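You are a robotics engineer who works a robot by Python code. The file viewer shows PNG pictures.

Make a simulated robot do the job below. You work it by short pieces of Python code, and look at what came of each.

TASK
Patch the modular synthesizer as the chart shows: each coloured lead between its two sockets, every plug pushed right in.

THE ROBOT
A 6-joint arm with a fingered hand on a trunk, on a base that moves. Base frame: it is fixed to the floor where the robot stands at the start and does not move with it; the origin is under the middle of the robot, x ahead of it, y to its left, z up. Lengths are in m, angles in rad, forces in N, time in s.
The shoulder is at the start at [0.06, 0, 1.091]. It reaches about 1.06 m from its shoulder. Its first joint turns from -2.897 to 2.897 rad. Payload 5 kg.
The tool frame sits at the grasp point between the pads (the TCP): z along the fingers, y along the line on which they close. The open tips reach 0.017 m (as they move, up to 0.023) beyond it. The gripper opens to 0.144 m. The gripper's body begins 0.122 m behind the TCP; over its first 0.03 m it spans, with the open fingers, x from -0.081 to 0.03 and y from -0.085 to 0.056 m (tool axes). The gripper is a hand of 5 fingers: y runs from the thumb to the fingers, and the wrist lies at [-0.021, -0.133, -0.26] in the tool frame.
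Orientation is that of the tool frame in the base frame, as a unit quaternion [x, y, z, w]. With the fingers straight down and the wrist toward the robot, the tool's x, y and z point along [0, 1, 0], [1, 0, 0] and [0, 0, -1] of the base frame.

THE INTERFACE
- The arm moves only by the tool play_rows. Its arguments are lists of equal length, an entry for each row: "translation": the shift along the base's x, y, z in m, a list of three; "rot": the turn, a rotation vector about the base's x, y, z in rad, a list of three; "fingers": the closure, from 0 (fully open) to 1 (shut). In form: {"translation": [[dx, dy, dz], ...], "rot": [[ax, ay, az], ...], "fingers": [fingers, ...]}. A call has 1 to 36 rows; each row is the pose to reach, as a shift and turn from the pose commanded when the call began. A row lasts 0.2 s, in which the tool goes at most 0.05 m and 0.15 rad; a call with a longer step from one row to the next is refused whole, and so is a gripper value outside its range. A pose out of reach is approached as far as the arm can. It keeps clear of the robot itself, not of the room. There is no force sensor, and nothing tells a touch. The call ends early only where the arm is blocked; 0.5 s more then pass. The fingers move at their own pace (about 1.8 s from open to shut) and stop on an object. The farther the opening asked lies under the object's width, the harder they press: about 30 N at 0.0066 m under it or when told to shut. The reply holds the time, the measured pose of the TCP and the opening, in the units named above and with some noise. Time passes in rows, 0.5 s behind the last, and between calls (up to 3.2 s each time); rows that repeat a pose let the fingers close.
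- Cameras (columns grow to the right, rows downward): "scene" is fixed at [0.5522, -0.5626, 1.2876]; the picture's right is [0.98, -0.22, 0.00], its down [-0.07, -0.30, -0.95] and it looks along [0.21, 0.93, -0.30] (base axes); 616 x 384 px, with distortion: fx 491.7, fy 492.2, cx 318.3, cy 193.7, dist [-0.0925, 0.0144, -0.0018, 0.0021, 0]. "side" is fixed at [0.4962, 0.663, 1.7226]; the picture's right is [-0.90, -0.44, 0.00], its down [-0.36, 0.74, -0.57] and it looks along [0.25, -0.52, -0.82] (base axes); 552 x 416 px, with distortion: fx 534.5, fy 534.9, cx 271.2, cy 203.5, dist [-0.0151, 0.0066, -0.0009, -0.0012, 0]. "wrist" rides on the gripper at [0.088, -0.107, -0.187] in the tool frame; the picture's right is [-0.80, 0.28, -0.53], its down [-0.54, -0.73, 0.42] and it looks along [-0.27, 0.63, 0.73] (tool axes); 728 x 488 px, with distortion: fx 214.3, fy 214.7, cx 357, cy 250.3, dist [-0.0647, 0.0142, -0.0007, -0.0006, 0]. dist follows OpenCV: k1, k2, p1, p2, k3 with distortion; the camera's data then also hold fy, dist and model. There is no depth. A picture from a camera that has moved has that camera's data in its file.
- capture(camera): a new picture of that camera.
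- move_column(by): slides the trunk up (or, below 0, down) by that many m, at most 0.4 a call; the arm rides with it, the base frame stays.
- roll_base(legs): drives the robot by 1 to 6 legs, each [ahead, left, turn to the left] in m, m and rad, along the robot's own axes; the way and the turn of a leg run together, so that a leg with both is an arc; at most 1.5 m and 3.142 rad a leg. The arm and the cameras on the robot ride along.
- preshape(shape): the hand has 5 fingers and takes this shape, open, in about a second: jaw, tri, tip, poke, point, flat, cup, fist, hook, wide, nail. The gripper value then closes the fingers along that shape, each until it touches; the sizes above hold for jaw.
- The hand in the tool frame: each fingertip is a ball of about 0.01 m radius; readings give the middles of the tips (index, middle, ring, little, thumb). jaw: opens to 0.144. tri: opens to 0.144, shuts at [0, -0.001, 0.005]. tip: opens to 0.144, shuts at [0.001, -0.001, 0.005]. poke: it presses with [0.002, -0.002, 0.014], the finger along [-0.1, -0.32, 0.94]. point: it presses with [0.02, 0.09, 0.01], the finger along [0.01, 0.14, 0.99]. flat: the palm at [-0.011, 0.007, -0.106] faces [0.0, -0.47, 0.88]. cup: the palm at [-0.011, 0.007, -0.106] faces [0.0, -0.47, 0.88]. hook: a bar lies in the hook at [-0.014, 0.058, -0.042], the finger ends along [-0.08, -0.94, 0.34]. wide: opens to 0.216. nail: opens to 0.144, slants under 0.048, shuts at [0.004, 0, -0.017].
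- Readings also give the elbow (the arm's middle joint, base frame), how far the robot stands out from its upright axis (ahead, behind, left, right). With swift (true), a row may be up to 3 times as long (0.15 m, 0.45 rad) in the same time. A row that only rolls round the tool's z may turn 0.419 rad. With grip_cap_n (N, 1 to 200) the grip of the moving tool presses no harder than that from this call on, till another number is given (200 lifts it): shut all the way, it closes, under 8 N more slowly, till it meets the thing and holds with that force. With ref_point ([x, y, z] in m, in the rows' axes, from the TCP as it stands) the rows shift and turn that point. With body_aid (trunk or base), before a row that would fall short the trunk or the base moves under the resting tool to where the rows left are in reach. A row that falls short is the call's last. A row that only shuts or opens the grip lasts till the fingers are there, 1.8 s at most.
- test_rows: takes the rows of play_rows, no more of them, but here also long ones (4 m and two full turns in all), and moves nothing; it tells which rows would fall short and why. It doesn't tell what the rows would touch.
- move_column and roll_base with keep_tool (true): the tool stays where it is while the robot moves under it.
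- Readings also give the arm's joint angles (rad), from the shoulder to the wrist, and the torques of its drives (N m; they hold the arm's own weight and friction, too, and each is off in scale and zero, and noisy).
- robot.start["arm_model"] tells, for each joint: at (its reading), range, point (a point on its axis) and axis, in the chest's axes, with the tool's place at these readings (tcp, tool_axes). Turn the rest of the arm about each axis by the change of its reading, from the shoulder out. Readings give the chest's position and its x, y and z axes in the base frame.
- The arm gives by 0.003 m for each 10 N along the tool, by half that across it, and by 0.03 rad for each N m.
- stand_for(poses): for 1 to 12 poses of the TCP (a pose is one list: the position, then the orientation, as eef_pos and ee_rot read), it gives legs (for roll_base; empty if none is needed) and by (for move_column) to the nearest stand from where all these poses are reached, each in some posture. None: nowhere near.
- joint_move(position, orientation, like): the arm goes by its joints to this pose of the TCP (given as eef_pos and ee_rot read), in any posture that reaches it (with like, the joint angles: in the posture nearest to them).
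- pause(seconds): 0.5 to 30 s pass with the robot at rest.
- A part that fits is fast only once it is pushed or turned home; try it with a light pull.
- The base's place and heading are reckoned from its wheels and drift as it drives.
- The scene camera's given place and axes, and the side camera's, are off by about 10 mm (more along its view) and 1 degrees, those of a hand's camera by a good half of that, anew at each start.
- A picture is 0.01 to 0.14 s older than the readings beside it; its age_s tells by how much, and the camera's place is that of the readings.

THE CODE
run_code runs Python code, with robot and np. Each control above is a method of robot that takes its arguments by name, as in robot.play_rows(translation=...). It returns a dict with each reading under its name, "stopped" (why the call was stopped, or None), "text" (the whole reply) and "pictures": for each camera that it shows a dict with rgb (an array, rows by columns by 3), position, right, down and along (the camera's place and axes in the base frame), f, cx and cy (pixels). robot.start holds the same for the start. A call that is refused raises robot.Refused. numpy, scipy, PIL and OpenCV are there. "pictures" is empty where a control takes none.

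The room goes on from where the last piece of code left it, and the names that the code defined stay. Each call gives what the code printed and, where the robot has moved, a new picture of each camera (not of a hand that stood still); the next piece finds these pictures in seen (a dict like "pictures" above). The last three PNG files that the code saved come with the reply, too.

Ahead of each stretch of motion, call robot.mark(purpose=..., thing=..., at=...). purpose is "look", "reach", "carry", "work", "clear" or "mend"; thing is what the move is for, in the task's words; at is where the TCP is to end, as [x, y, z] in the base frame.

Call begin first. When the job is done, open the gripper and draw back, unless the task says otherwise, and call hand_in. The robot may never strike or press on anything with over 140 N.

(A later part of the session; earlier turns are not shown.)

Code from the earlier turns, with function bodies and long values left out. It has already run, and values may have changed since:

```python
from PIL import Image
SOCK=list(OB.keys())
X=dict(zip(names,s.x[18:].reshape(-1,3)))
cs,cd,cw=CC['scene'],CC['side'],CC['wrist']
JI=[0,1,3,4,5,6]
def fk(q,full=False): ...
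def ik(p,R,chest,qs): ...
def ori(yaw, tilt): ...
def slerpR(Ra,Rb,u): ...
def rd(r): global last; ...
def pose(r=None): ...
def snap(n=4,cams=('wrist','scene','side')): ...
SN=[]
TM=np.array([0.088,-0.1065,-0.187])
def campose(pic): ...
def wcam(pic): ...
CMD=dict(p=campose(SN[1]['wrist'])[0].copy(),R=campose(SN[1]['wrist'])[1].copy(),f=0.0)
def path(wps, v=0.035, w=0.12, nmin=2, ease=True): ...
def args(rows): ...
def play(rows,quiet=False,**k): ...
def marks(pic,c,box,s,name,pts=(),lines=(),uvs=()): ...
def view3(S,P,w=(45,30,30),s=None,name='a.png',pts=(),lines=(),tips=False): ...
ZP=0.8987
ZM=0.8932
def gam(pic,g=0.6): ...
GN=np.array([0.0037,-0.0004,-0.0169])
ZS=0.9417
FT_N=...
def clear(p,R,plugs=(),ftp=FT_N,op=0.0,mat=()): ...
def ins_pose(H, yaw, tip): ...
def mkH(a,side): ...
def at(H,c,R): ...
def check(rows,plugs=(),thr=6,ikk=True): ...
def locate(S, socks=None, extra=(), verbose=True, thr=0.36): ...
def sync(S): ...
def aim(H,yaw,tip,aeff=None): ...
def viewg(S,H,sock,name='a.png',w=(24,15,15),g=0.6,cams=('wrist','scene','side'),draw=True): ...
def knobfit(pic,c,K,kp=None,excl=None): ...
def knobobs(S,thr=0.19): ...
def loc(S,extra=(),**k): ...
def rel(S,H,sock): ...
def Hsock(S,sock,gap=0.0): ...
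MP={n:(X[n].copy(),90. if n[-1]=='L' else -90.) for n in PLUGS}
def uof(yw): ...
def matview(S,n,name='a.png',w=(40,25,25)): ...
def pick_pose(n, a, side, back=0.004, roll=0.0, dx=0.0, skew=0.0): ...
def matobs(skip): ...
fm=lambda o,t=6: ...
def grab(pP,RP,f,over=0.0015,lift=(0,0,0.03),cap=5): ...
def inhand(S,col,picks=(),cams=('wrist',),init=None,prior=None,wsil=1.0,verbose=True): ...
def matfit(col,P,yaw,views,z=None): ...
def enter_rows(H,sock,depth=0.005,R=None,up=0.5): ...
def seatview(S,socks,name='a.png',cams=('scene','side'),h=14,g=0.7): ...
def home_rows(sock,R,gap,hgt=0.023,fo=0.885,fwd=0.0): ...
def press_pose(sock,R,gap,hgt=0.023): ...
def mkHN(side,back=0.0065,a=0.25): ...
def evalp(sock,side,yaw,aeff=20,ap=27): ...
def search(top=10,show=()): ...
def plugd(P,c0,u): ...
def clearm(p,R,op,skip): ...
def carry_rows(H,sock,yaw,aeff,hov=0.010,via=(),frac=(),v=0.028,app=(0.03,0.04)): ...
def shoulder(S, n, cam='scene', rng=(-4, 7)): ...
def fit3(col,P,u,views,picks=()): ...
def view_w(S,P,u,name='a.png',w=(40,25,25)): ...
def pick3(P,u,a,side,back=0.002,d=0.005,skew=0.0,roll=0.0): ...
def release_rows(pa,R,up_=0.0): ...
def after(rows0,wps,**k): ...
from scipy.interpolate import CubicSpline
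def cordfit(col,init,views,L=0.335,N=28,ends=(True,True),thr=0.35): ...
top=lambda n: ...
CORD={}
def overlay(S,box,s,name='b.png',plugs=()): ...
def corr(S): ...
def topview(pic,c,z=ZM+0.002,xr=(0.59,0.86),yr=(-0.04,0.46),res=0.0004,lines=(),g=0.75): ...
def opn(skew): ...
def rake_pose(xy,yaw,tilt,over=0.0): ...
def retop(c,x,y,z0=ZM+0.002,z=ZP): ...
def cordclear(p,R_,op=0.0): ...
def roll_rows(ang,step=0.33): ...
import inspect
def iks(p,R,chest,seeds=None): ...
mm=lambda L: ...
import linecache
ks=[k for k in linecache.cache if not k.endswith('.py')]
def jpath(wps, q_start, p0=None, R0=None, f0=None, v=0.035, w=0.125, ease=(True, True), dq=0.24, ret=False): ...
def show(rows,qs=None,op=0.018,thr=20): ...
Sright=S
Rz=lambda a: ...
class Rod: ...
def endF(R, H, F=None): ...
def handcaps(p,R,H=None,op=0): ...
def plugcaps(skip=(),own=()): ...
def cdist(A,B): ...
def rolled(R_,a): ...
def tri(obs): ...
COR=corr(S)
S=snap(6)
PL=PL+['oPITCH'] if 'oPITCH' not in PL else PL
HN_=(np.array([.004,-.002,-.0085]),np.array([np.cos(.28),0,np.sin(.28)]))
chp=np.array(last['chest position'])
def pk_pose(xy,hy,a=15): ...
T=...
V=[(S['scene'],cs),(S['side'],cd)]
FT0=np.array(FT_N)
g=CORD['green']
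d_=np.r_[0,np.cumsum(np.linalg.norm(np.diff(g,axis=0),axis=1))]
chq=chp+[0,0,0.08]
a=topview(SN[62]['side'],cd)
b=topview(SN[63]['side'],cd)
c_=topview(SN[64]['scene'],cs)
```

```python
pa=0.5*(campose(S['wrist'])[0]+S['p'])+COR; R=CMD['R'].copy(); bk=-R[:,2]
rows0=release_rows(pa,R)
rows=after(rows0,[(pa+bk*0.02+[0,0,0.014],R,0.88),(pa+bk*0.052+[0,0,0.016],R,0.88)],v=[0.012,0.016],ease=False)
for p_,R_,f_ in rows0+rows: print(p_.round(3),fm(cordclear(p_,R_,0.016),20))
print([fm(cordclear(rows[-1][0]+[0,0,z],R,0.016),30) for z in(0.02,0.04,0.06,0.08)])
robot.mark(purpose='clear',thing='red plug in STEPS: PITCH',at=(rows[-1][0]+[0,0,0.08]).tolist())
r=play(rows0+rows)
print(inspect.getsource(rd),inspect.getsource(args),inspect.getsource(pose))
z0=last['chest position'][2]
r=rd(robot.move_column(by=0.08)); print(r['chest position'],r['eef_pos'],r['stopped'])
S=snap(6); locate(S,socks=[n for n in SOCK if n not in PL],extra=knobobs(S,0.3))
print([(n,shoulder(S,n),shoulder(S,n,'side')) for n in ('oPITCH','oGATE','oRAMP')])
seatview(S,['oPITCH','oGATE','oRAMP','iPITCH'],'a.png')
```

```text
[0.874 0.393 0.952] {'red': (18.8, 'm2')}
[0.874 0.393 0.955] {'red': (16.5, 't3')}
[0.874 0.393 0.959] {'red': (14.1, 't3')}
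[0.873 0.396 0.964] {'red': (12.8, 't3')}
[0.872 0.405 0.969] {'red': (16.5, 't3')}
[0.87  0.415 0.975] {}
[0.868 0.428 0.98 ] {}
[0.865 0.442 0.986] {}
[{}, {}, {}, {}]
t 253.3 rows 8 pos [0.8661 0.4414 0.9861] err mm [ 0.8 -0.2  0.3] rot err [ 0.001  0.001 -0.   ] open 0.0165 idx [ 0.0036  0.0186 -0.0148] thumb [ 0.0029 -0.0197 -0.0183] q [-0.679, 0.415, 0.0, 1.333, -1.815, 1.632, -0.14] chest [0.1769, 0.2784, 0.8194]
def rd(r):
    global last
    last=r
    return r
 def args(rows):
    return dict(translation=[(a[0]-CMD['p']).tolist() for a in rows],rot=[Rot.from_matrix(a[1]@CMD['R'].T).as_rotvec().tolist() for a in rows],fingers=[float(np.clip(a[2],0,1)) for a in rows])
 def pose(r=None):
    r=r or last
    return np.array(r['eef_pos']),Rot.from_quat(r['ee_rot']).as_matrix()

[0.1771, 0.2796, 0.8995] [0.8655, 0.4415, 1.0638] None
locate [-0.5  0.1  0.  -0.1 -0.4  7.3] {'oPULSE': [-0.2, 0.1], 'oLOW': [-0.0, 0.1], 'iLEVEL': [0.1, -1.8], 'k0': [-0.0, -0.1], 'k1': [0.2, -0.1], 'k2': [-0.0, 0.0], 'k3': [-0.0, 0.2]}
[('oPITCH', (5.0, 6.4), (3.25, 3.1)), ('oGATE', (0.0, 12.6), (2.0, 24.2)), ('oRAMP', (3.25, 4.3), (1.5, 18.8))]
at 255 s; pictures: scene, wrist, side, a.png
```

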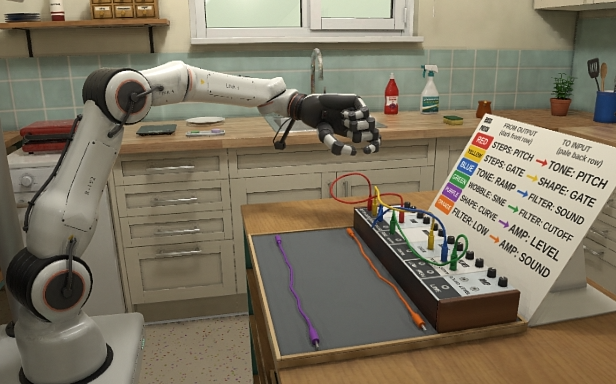

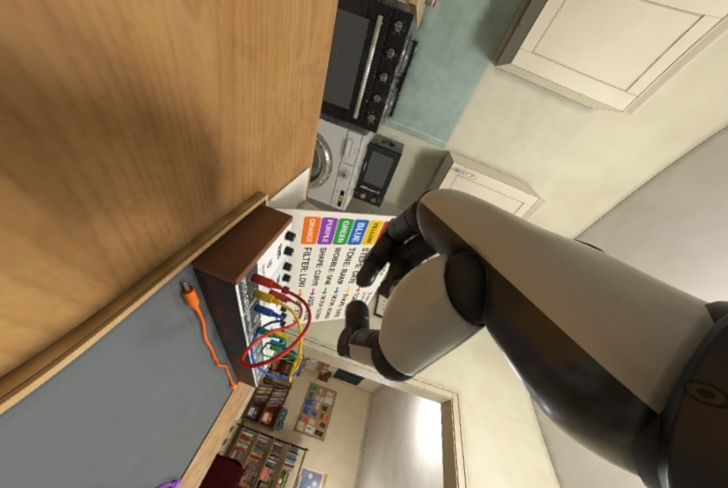

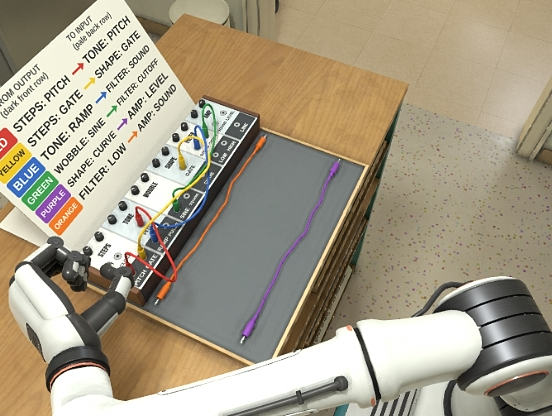

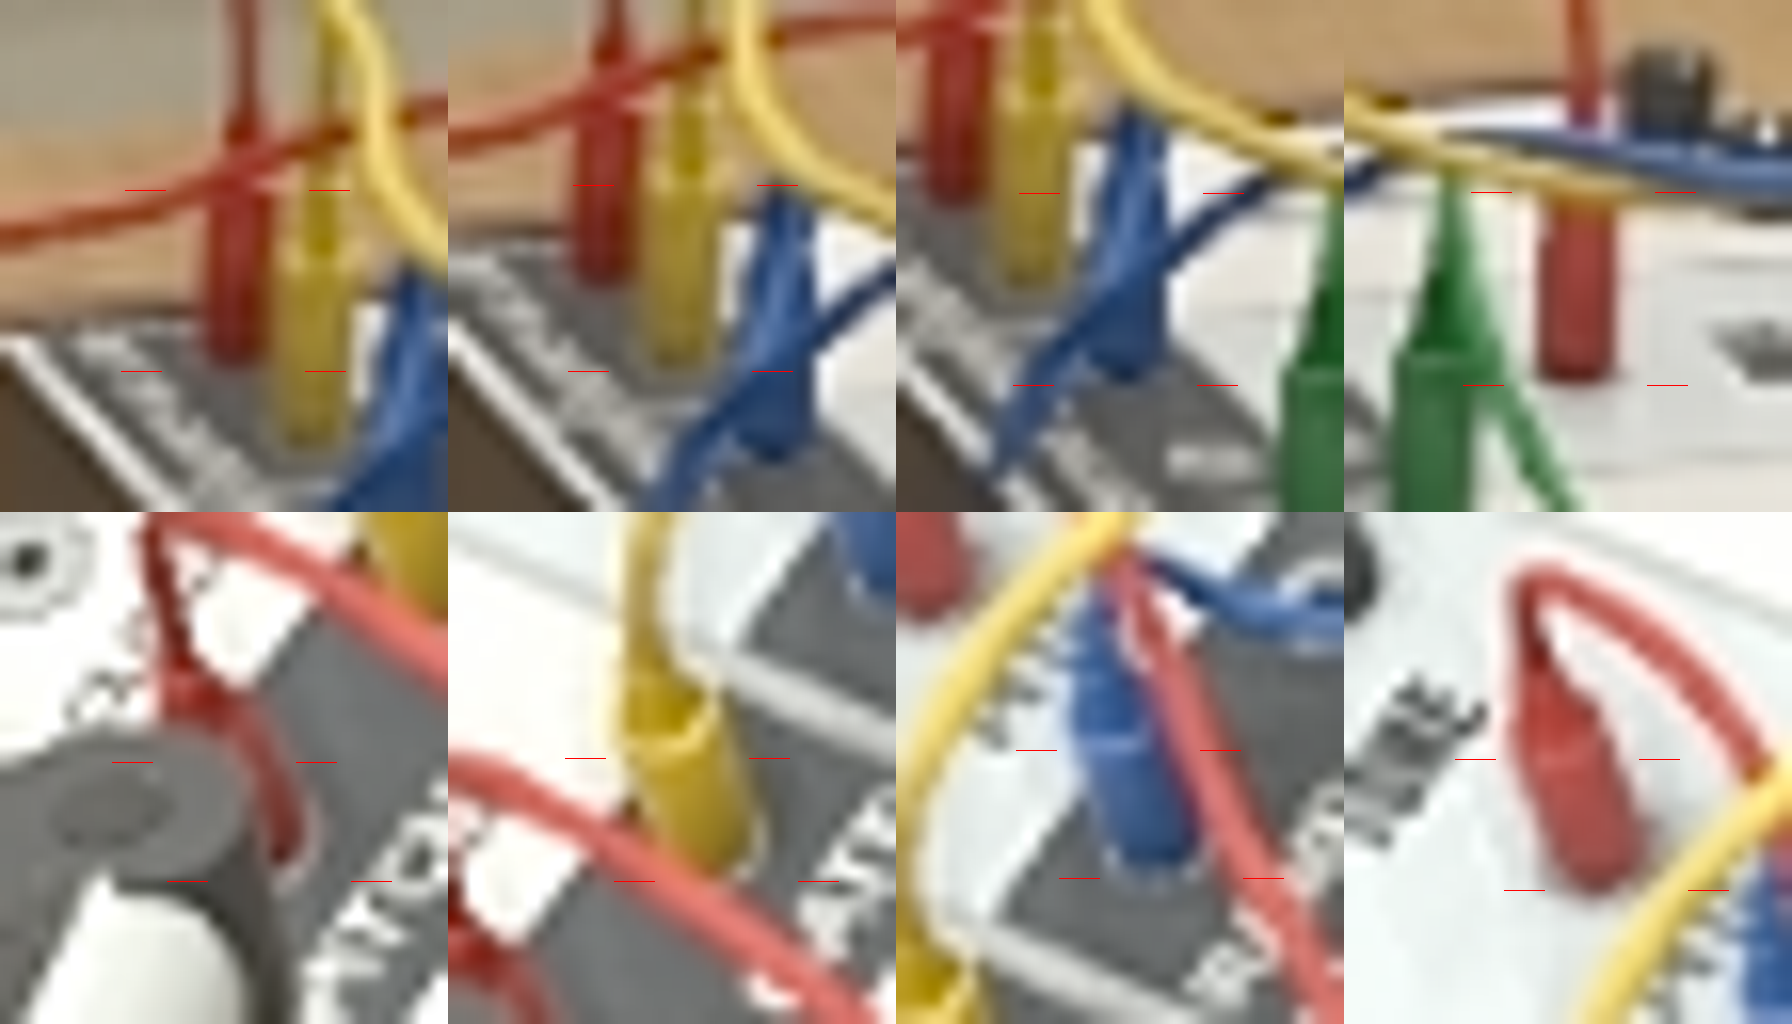

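```python
overlay(S,(230,255,320,345),10,'c.png',plugs=PL)
CMD['p']=CMD['p']+[0,0,last['chest position'][2]-z0]; print(CMD['p'],S['p'],campose(S['wrist'])[0])
chp=np.array(last['chest position'])
pK,RK=rake_pose((0.8285,0.212),-94,29,0.001)
w=[((0.78,0.37,1.075),ori(-25,-35),0.92),((0.765,0.25,0.99),ori(-80,15),0.99),(pK+[-0.012,0,0.026],RK,0.99),(pK+[-0.004,0,0.012],RK,0.99)]
rows,qs=jpath(w,last['joint angles'],v=[0.035,0.035,0.03,0.012],w=0.135,ret=True)
show(rows,qs,op=0.005)
robot.mark(purpose='reach',thing='orange lead, to slide it away from the case',at=pK.tolist())
r=play(rows,grip_cap_n=5)
S=snap(5); locate(S,socks=[n for n in SOCK if n not in PL],extra=knobobs(S,0.3))
p,R_=campose(S['wrist']); print((p-CMD['p'])*1e3)
g=p+R_@GN; g[2]=ZM
view3(S,g+[0,0,0.01],w=(40,25,28),tips=True,pts=[g],lines=[[[0.8415,y,ZM] for y in np.arange(0.15,0.28,0.01)],[[0.8192,y,ZM+0.002] for y in np.arange(0.18,0.28,0.01)]])
```

```text
[0.8653 0.4416 1.0659] [0.8655 0.4415 1.0638] [0.8653 0.4407 1.0635]
0 [0.862 0.437 1.067] 0.88 [-0.68  0.41  1.32 -1.81  1.66 -0.14] 0 {} {}
1 [0.852 0.426 1.07 ] 0.89 [-0.67  0.41  1.29 -1.78  1.72 -0.14] 0 {} {}
2 [0.838 0.413 1.072] 0.89 [-0.64  0.4   1.26 -1.74  1.79 -0.13] 0 {} {}
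3 [0.823 0.402 1.072] 0.9 [-0.62  0.38  1.23 -1.71  1.86 -0.12] 0 {} {}
4 [0.808 0.392 1.071] 0.9 [-0.59  0.37  1.21 -1.66  1.93 -0.1 ] 0 {} {}
5 [0.795 0.384 1.071] 0.91 [-0.56  0.34  1.19 -1.62  1.98 -0.07] 0 {} {}
6 [0.783 0.375 1.073] 0.92 [-0.53  0.32  1.18 -1.56  2.01 -0.03] 0 {} {}
7 [0.776 0.362 1.077] 0.93 [-0.48  0.28  1.19 -1.49  2.01  0.03] 0 {} {}
8 [0.771 0.348 1.075] 0.94 [-0.44  0.23  1.24 -1.43  1.98  0.15] 0 {} {}
9 [0.766 0.334 1.069] 0.94 [-0.4   0.18  1.3  -1.37  1.94  0.28] 0 {} {}
10 [0.762 0.322 1.062] 0.95 [-0.37  0.13  1.37 -1.32  1.88  0.42] 0 {} {}
11 [0.758 0.309 1.052] 0.96 [-0.33  0.08  1.45 -1.27  1.83  0.57] 0 {} {}
12 [0.756 0.298 1.041] 0.96 [-0.3   0.04  1.52 -1.23  1.77  0.73] 0 {} {}
13 [0.754 0.286 1.03 ] 0.97 [-0.28  0.    1.59 -1.19  1.71  0.88] 0 {} {}
14 [0.755 0.275 1.017] 0.97 [-0.25 -0.03  1.65 -1.16  1.65  1.04] 0 {} {}
15 [0.757 0.263 1.005] 0.98 [-0.23 -0.05  1.72 -1.14  1.59  1.21] 0 {} {}
16 [0.763 0.252 0.992] 0.99 [-0.21 -0.06  1.77 -1.13  1.52  1.38] 0 {} {}
17 [0.777 0.239 0.975] 0.99 [-0.19 -0.05  1.82 -1.14  1.45  1.57] 0 {} {}
18 [0.794 0.226 0.954] 0.99 [-0.18 -0.02  1.85 -1.17  1.37  1.76] 0 {} {}
19 [0.81  0.216 0.932] 0.99 [-0.17  0.03  1.88 -1.21  1.3   1.93] 0 {'blue': (13.9, 'tj')} {}
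20 [0.823 0.211 0.911] 0.99 [-0.17  0.07  1.9  -1.23  1.25  2.04] 0 {'blue': (9.8, 't2')} {}
21 [0.828 0.211 0.902] 0.99 [-0.16  0.09  1.9  -1.23  1.23  2.07] 0 {'blue': (8.9, 't2')} {}
22 [0.829 0.211 0.899] 0.99 [-0.16  0.1   1.89 -1.24  1.23  2.07] 0 {'blue': (9.0, 't2')} {'case': (6.7, 't3')}
t 259.7 rows 23 pos [0.8302 0.21   0.8972] err mm [ 0.8 -1.3 -1.7] rot err [-0.002 -0.004 -0.003] open 0.0001 idx [ 0.0057  0.0078 -0.0163] thumb [ 0.0028 -0.0094 -0.0191] q [-0.157, 0.098, 0.0, 1.901, -1.241, 1.22, 2.082] chest [0.1754, 0.2796, 0.9001]
locate [ 0.5 -2.  -0.2  0.7  1.6 -1.1] {'oLOW': [0.1, 0.1], 'oHIGH': [0.1, -0.1], 'k3': [0.1, -0.1], 'k4': [0.1, 0.0], 'k5': [-0.1, -0.1], 'k6': [-0.1, 0.0], 'k7': [0.0, 0.1], 'k8': [-0.2, 0.1]}
[-0.6914 -1.3773 -2.5793]
at 260 s; pictures: scene, wrist, side, c.png, a.png
```

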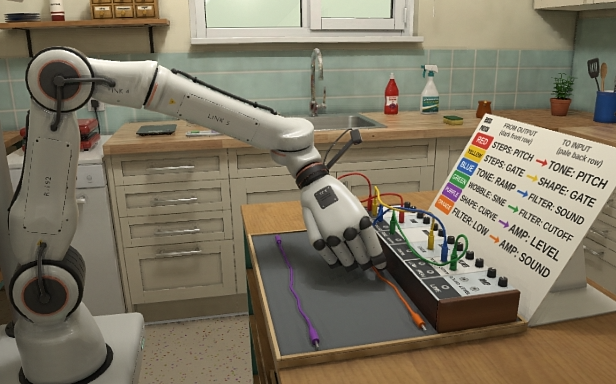

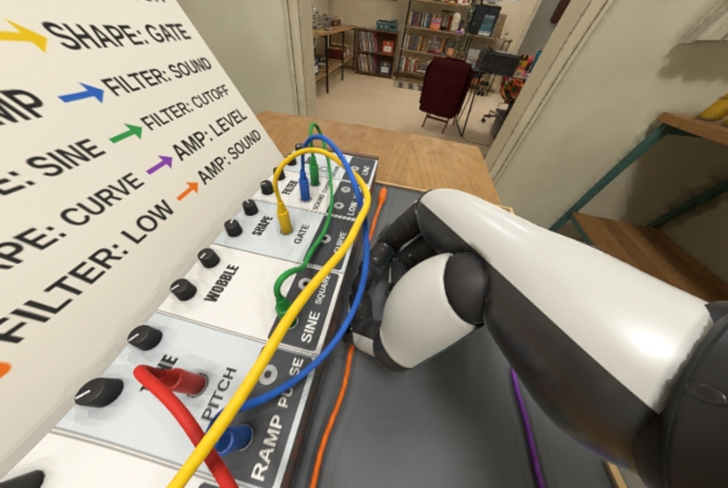

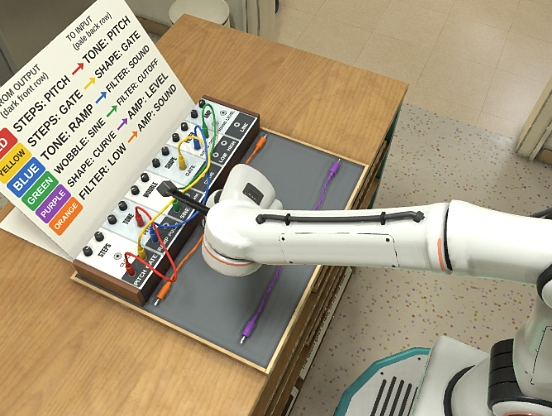

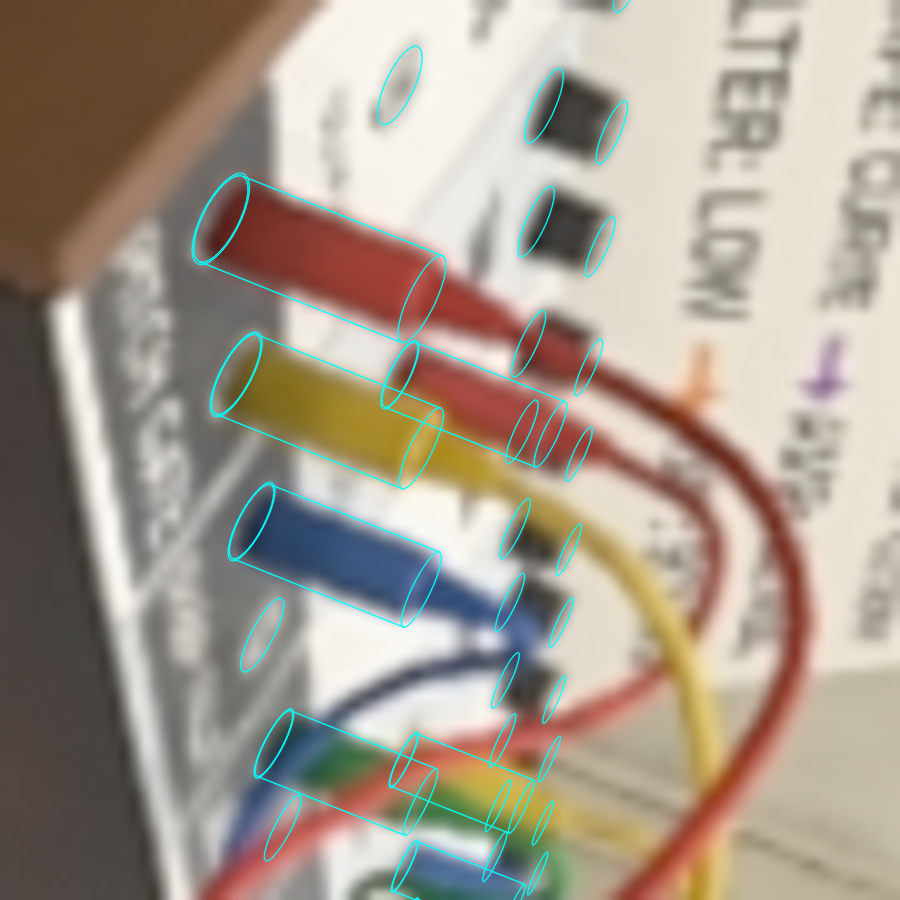

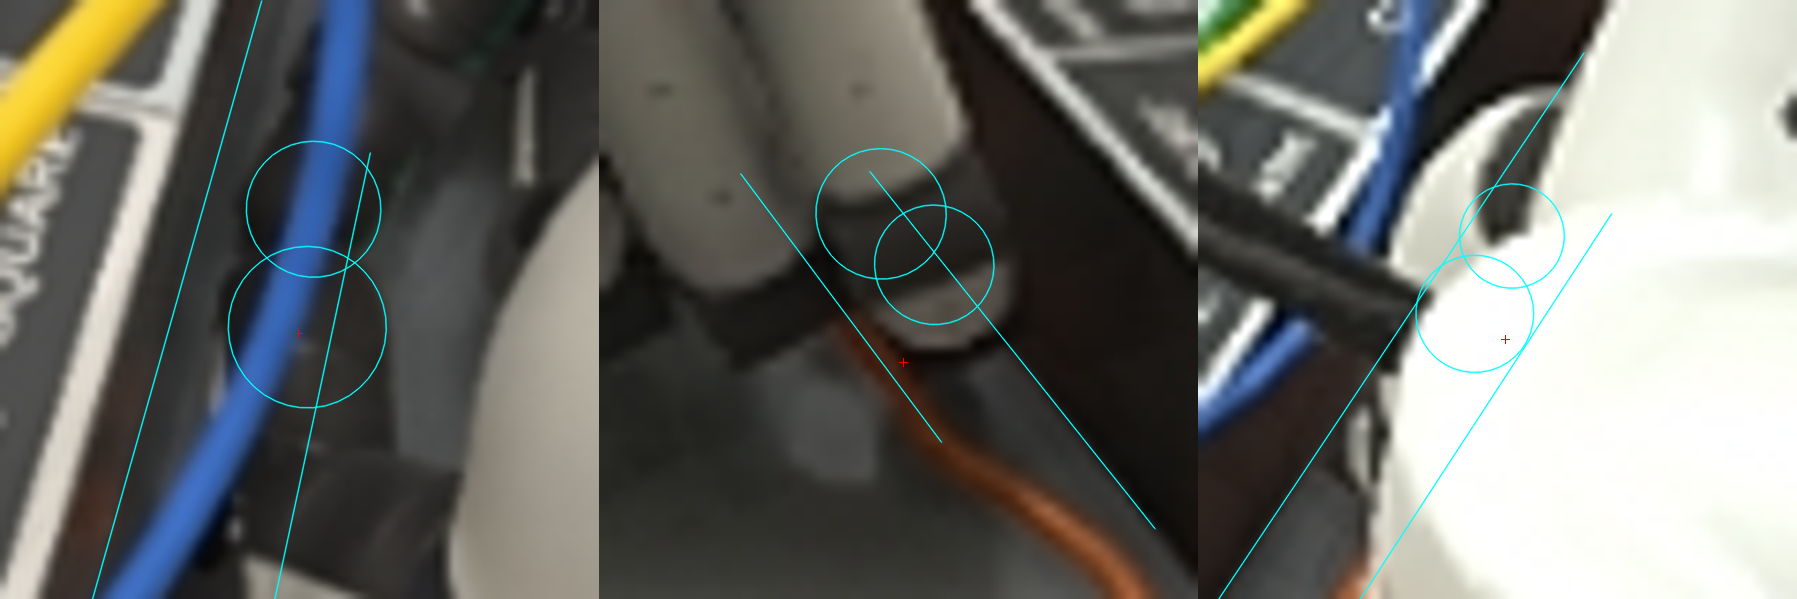

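```python
sync(S); CMD['f']=0.99
pK,RK=rake_pose((0.8282,0.212),-94,29,0.002)
rows=[(pK+[-0.0012,0,0.007],RK,0.99),(pK+[0,0,0.003],RK,0.99),(pK,RK,0.99),(pK+[-0.002,0,0],RK,0.99)]
for d in (0.007,0.015,0.025,0.036,0.047,0.058,0.069,0.079,0.086,0.089):
    rows.append((*rake_pose((0.8282-d,0.212-0.12*d),-94,29-70*d,0.0015),0.99))
check(rows,PL,thr=3)
robot.mark(purpose='work',thing='slide the orange lead away from the case',at=rows[-1][0].tolist())
r=play(rows); print(r['joint torques'])
S=snap(4)
Image.fromarray(np.concatenate([topview(S['side'],cd),topview(S['scene'],cs)],0)).save('a.png')
```

```text
rows 14 near {'mat': (-0.7, 't3', 2)}
q end [-0.16 -0.07  2.08 -1.19  1.28  1.96  0.  ] min|q6| 1.2 max step [0.   0.02 0.02 0.01 0.01 0.02] ikerr 0.0
t 263.4 rows 14 pos [0.7451 0.2025 0.889 ] err mm [2.8 1.8 3. ] rot err [ 0.005 -0.003  0.006] open 0.0001 idx [ 0.0046  0.0071 -0.0159] thumb [ 0.0031 -0.0075 -0.0194] q [-0.152, -0.079, 0.0, 2.08, -1.183, 1.278, 1.955] chest [0.1752, 0.2796, 0.9001]
[-0.74, -14.97, -0.66, -13.58, -1.57, -0.23, -0.04]
at 263 s; pictures: scene, wrist, side, a.png
```

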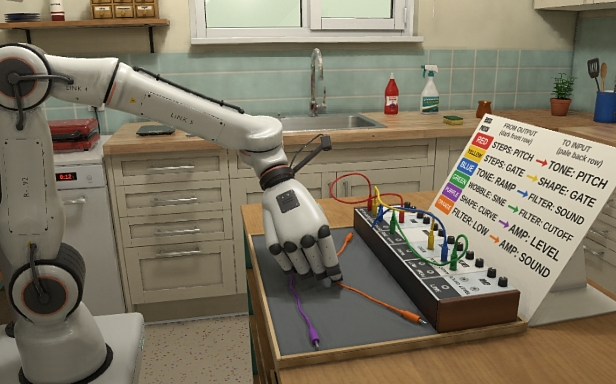

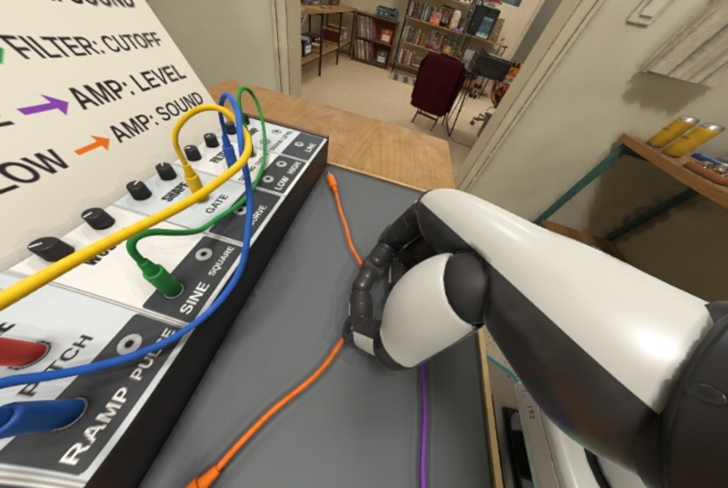

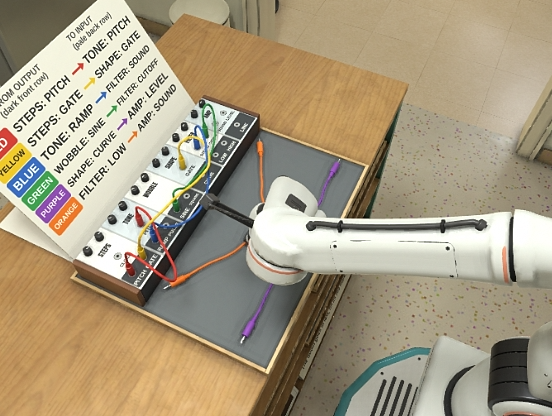

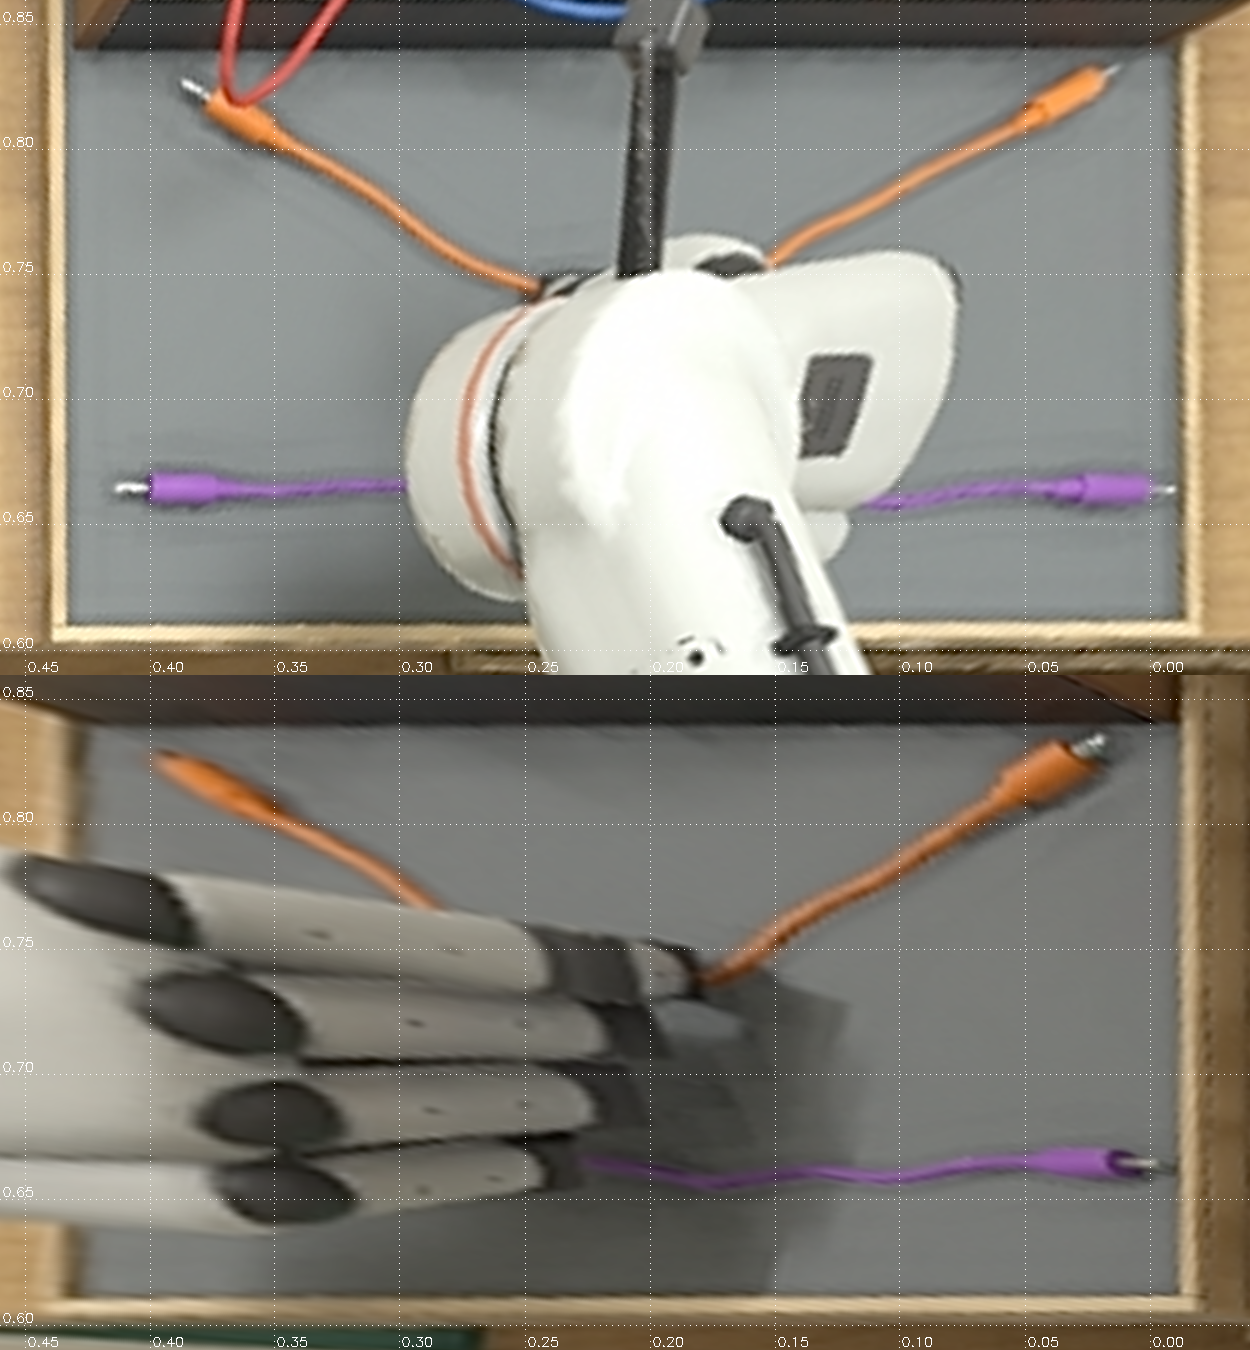

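```python
def sweep(x0,y0,yaw0,ds,dy=0.0,tilt=22,yaw1=None,over=0.0003):
    yaw1=yaw0 if yaw1 is None else yaw1
    return [(*rake_pose((x0-d,y0+dy*d),yaw0+(yaw1-yaw0)*d/ds[-1],tilt,over),0.99) for d in ds]
A=sweep(0.797,0.303,-102,(0,0.005,0.014,0.025,0.037,0.049,0.06,0.068,0.072),dy=0.0,yaw1=-92)
pA,RA,_=A[0]; cur=CMD['p']
r1=path([(cur+[0.008,0.004,0.008],CMD['R'],0.99),(0.5*(cur+pA)+[0.012,0,0.012],slerpR(CMD['R'],RA,0.5),0.99),(pA+[0,-0.002,0.006],RA,0.99)],v=[0.012,0.028,0.022],ease=False)
rows=r1+A; check(rows,PL,thr=3); print({k:min(cordclear(p_,R_)[k][0] for p_,R_,_ in rows) for k in CORD})
robot.mark(purpose='work',thing='slide the orange lead\'s left plug away from the case',at=rows[-1][0].tolist())
r=play(rows); print(r['joint torques'])
S=snap(4)
Image.fromarray(np.concatenate([topview(S['side'],cd),topview(S['scene'],cs)],0)).save('a.png')
```

```text
rows 15 near {'mat': (1.1, 't3', 6)}
q end [-0.4  -0.04  2.04 -1.22  1.47  2.02  0.  ] min|q6| 1.31 max step [0.05 0.07 0.09 0.01 0.08 0.02] ikerr 0.0
{'blue': 39.0, 'green': 76.4, 'red': 4.5, 'yellow': 55.7}
t 266.8 rows 15 pos [0.7297 0.3036 0.8868] err mm [ 1.8  1.1 -0.4] rot err [ 0.003 -0.003  0.001] open 0.0001 idx [ 0.0046  0.0071 -0.0159] thumb [ 0.0031 -0.0075 -0.0194] q [-0.398, -0.045, 0.0, 2.042, -1.216, 1.473, 2.018] chest [0.1751, 0.2798, 0.9001]
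[-0.01, -16.79, -0.17, -15.64, -2.36, -0.27, 0.06]
at 267 s; pictures: scene, wrist, side, a.png
```

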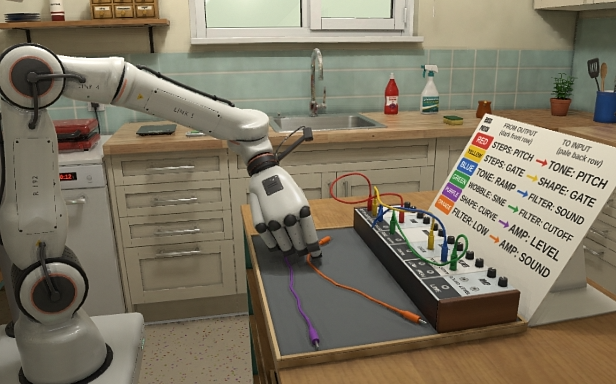

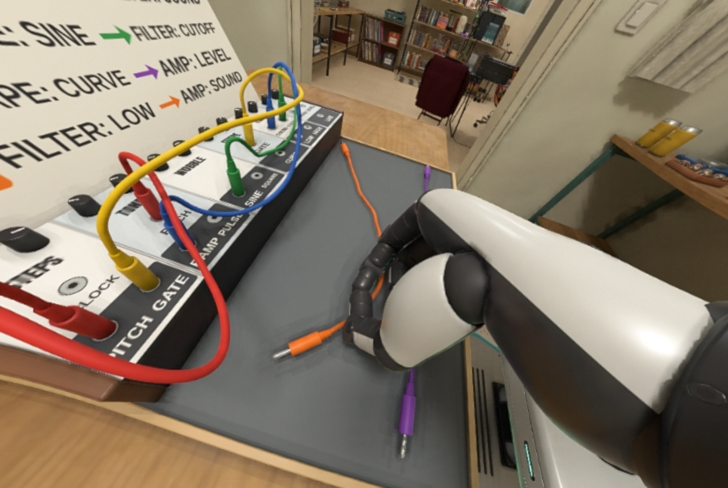

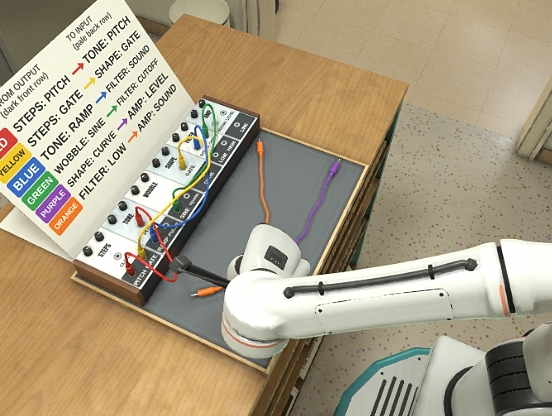

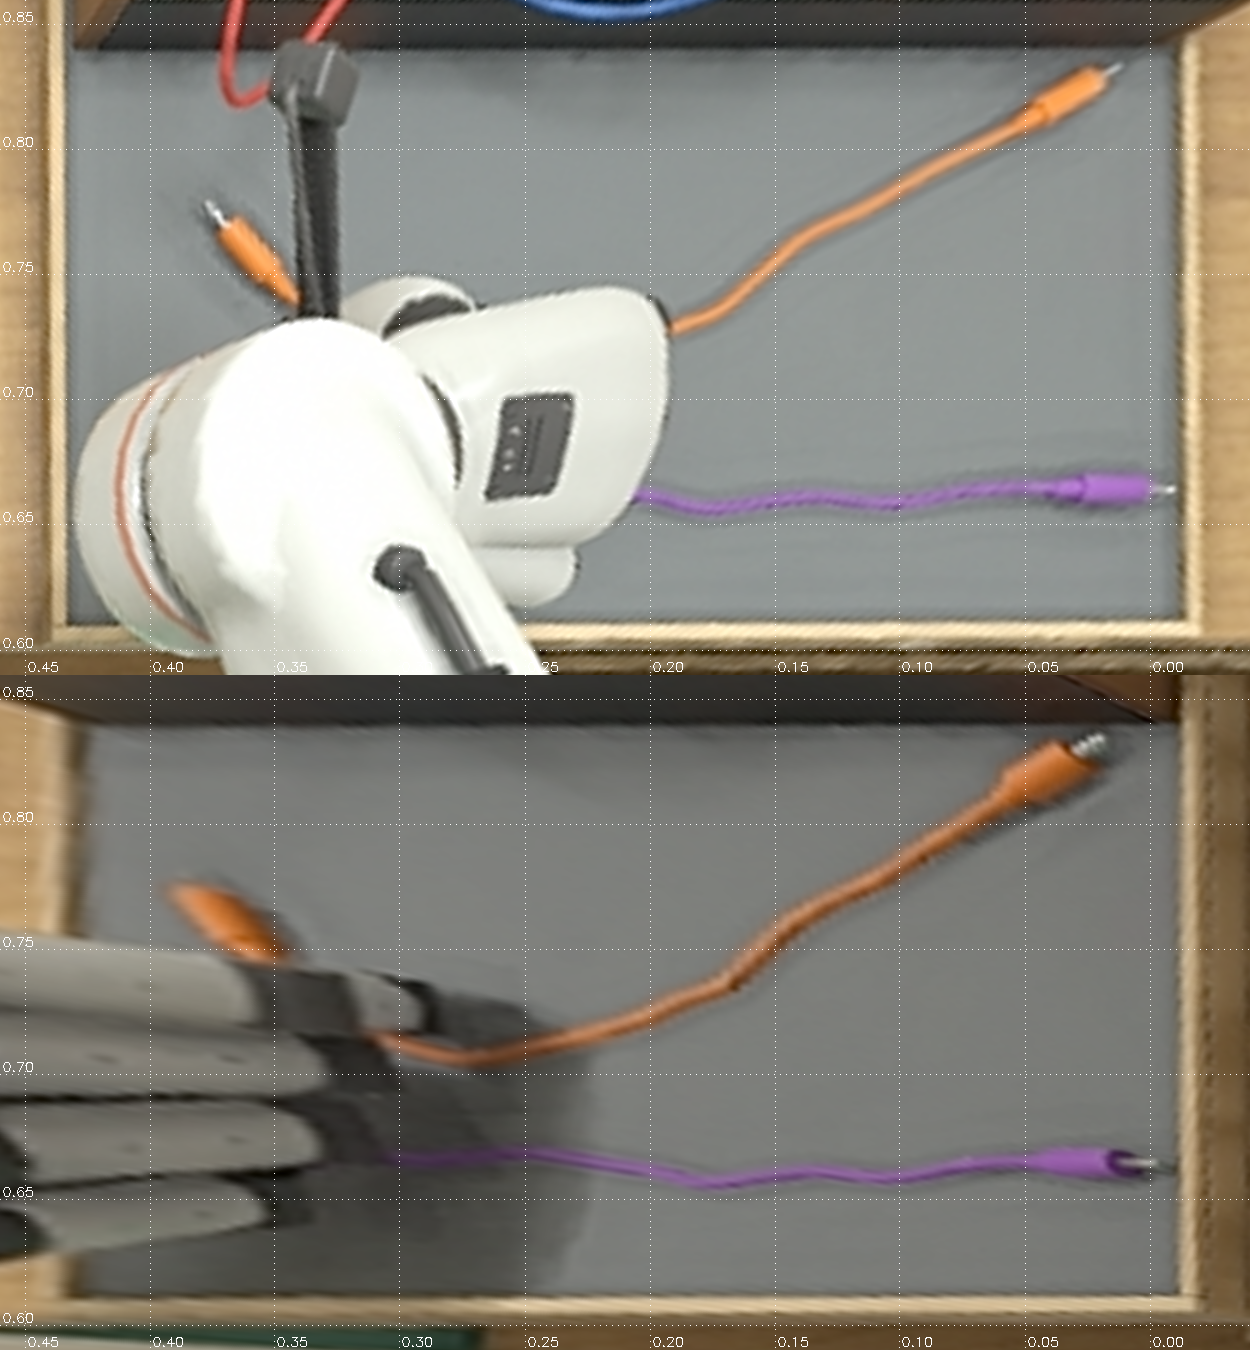

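```python
A=sweep(0.815,0.074,-72,(0,0.005,0.014,0.025,0.037,0.049,0.06,0.068,0.072),dy=0.05,yaw1=-90)
pA,RA,_=A[0]; cur=CMD['p']
r1=path([(cur+[0.012,-0.004,0.009],CMD['R'],0.99),(np.array([0.775,0.19,0.905]),slerpR(CMD['R'],RA,0.5),0.99),(pA+[-0.002,0.006,0.007],RA,0.99)],v=[0.014,0.038,0.03],ease=False)
rowsA=r1+A; check(rowsA,PL,thr=3); print({k:min(cordclear(p_,R_)[k][0] for p_,R_,_ in rowsA) for k in CORD})
pP,RP=pick_pose('purpleR',15,1,0.0058,0,0,10); fP=0.86; hov=pP+[0,0,0.023]
q_,e=ik(*rowsA[-1][:2],chp,last['joint angles'])
e0=rowsA[-1][0]
rowsB,qs=jpath([(e0+[0.004,0,0.016],ori(-96,20),0.98),(hov+[0.02,0.012,0.016],ori(-150,16),fP),(hov,RP,fP)],q_,*rowsA[-1],v=[0.014,0.03,0.02],w=0.135,ease=(False,True),ret=True)
show(rowsB,qs); print(fm(clearm(pP,RP,0.02,'purpleR'),8))
robot.mark(purpose='work',thing='slide the orange lead\'s right plug away from the case',at=rowsA[-1][0].tolist())
r=play(rowsA,quiet=True)
robot.mark(purpose='reach',thing='purple lead, right plug',at=pP.tolist())
r=play(rowsB)
S=snap(5); locate(S,socks=[n for n in SOCK if n not in PL],extra=knobobs(S,0.3))
print((campose(S['wrist'])[0]-CMD['p'])*1e3)
Image.fromarray(np.concatenate([topview(S['side'],cd),topview(S['scene'],cs)],0)).save('b.png')
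matview(S,'purpleR',w=(30,25,25))
```

```text
rows 18 near {'mat': (1.1, 't3', 9)}
q end [ 0.17 -0.08  2.08 -1.08  0.98  1.74  0.  ] min|q6| 0.69 max step [0.12 0.03 0.03 0.07 0.13 0.09] ikerr 0.0
{'blue': 58.8, 'green': 70.9, 'red': 65.9, 'yellow': 62.5}
0 [0.751 0.079 0.9  ] 0.98 [ 0.14 -0.04  2.   -1.1   1.11  1.72] 0 {} {}
1 [0.745 0.068 0.909] 0.97 [ 0.14  0.    1.92 -1.13  1.27  1.72] 0 {} {}
2 [0.736 0.058 0.915] 0.95 [ 0.14  0.04  1.86 -1.16  1.41  1.73] 0 {} {}
3 [0.725 0.049 0.92 ] 0.93 [ 0.14  0.08  1.8  -1.19  1.55  1.75] 0 {} {}
4 [0.715 0.042 0.924] 0.92 [ 0.15  0.11  1.75 -1.22  1.68  1.78] 0 {} {}
5 [0.704 0.037 0.927] 0.9 [ 0.16  0.14  1.7  -1.25  1.8   1.8 ] 0 {} {}
6 [0.695 0.035 0.928] 0.88 [ 0.17  0.18  1.66 -1.27  1.92  1.83] 0 {} {}
7 [0.687 0.035 0.927] 0.87 [ 0.18  0.22  1.61 -1.29  2.03  1.86] 0 {} {}
8 [0.68  0.035 0.924] 0.86 [ 0.2   0.26  1.56 -1.31  2.13  1.89] 0 {} {}
9 [0.672 0.03  0.918] 0.86 [ 0.23  0.3   1.52 -1.31  2.22  1.91] 0 {} {}
10 [0.666 0.025 0.913] 0.86 [ 0.25  0.33  1.49 -1.32  2.28  1.94] 0 {} {}
11 [0.664 0.023 0.91 ] 0.86 [ 0.26  0.35  1.47 -1.32  2.31  1.95] 0 {} {}
{'mat': (1.4, 't3')}
t 274.4 rows 12 pos [0.6671 0.0252 0.9128] err mm [3.3 1.8 2.7] rot err [0.005 0.001 0.004] open 0.0182 idx [ 0.0042  0.02   -0.0141] thumb [ 0.0028 -0.0212 -0.0179] q [0.264, 0.346, 0.0, 1.468, -1.323, 2.314, 1.936] chest [0.1755, 0.2792, 0.9001]
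locate [0. 0. 0. 0. 0. 0.] {}
[4.6134 2.5249 2.4167]
at 274 s; pictures: scene, wrist, side, b.png, a.png
```

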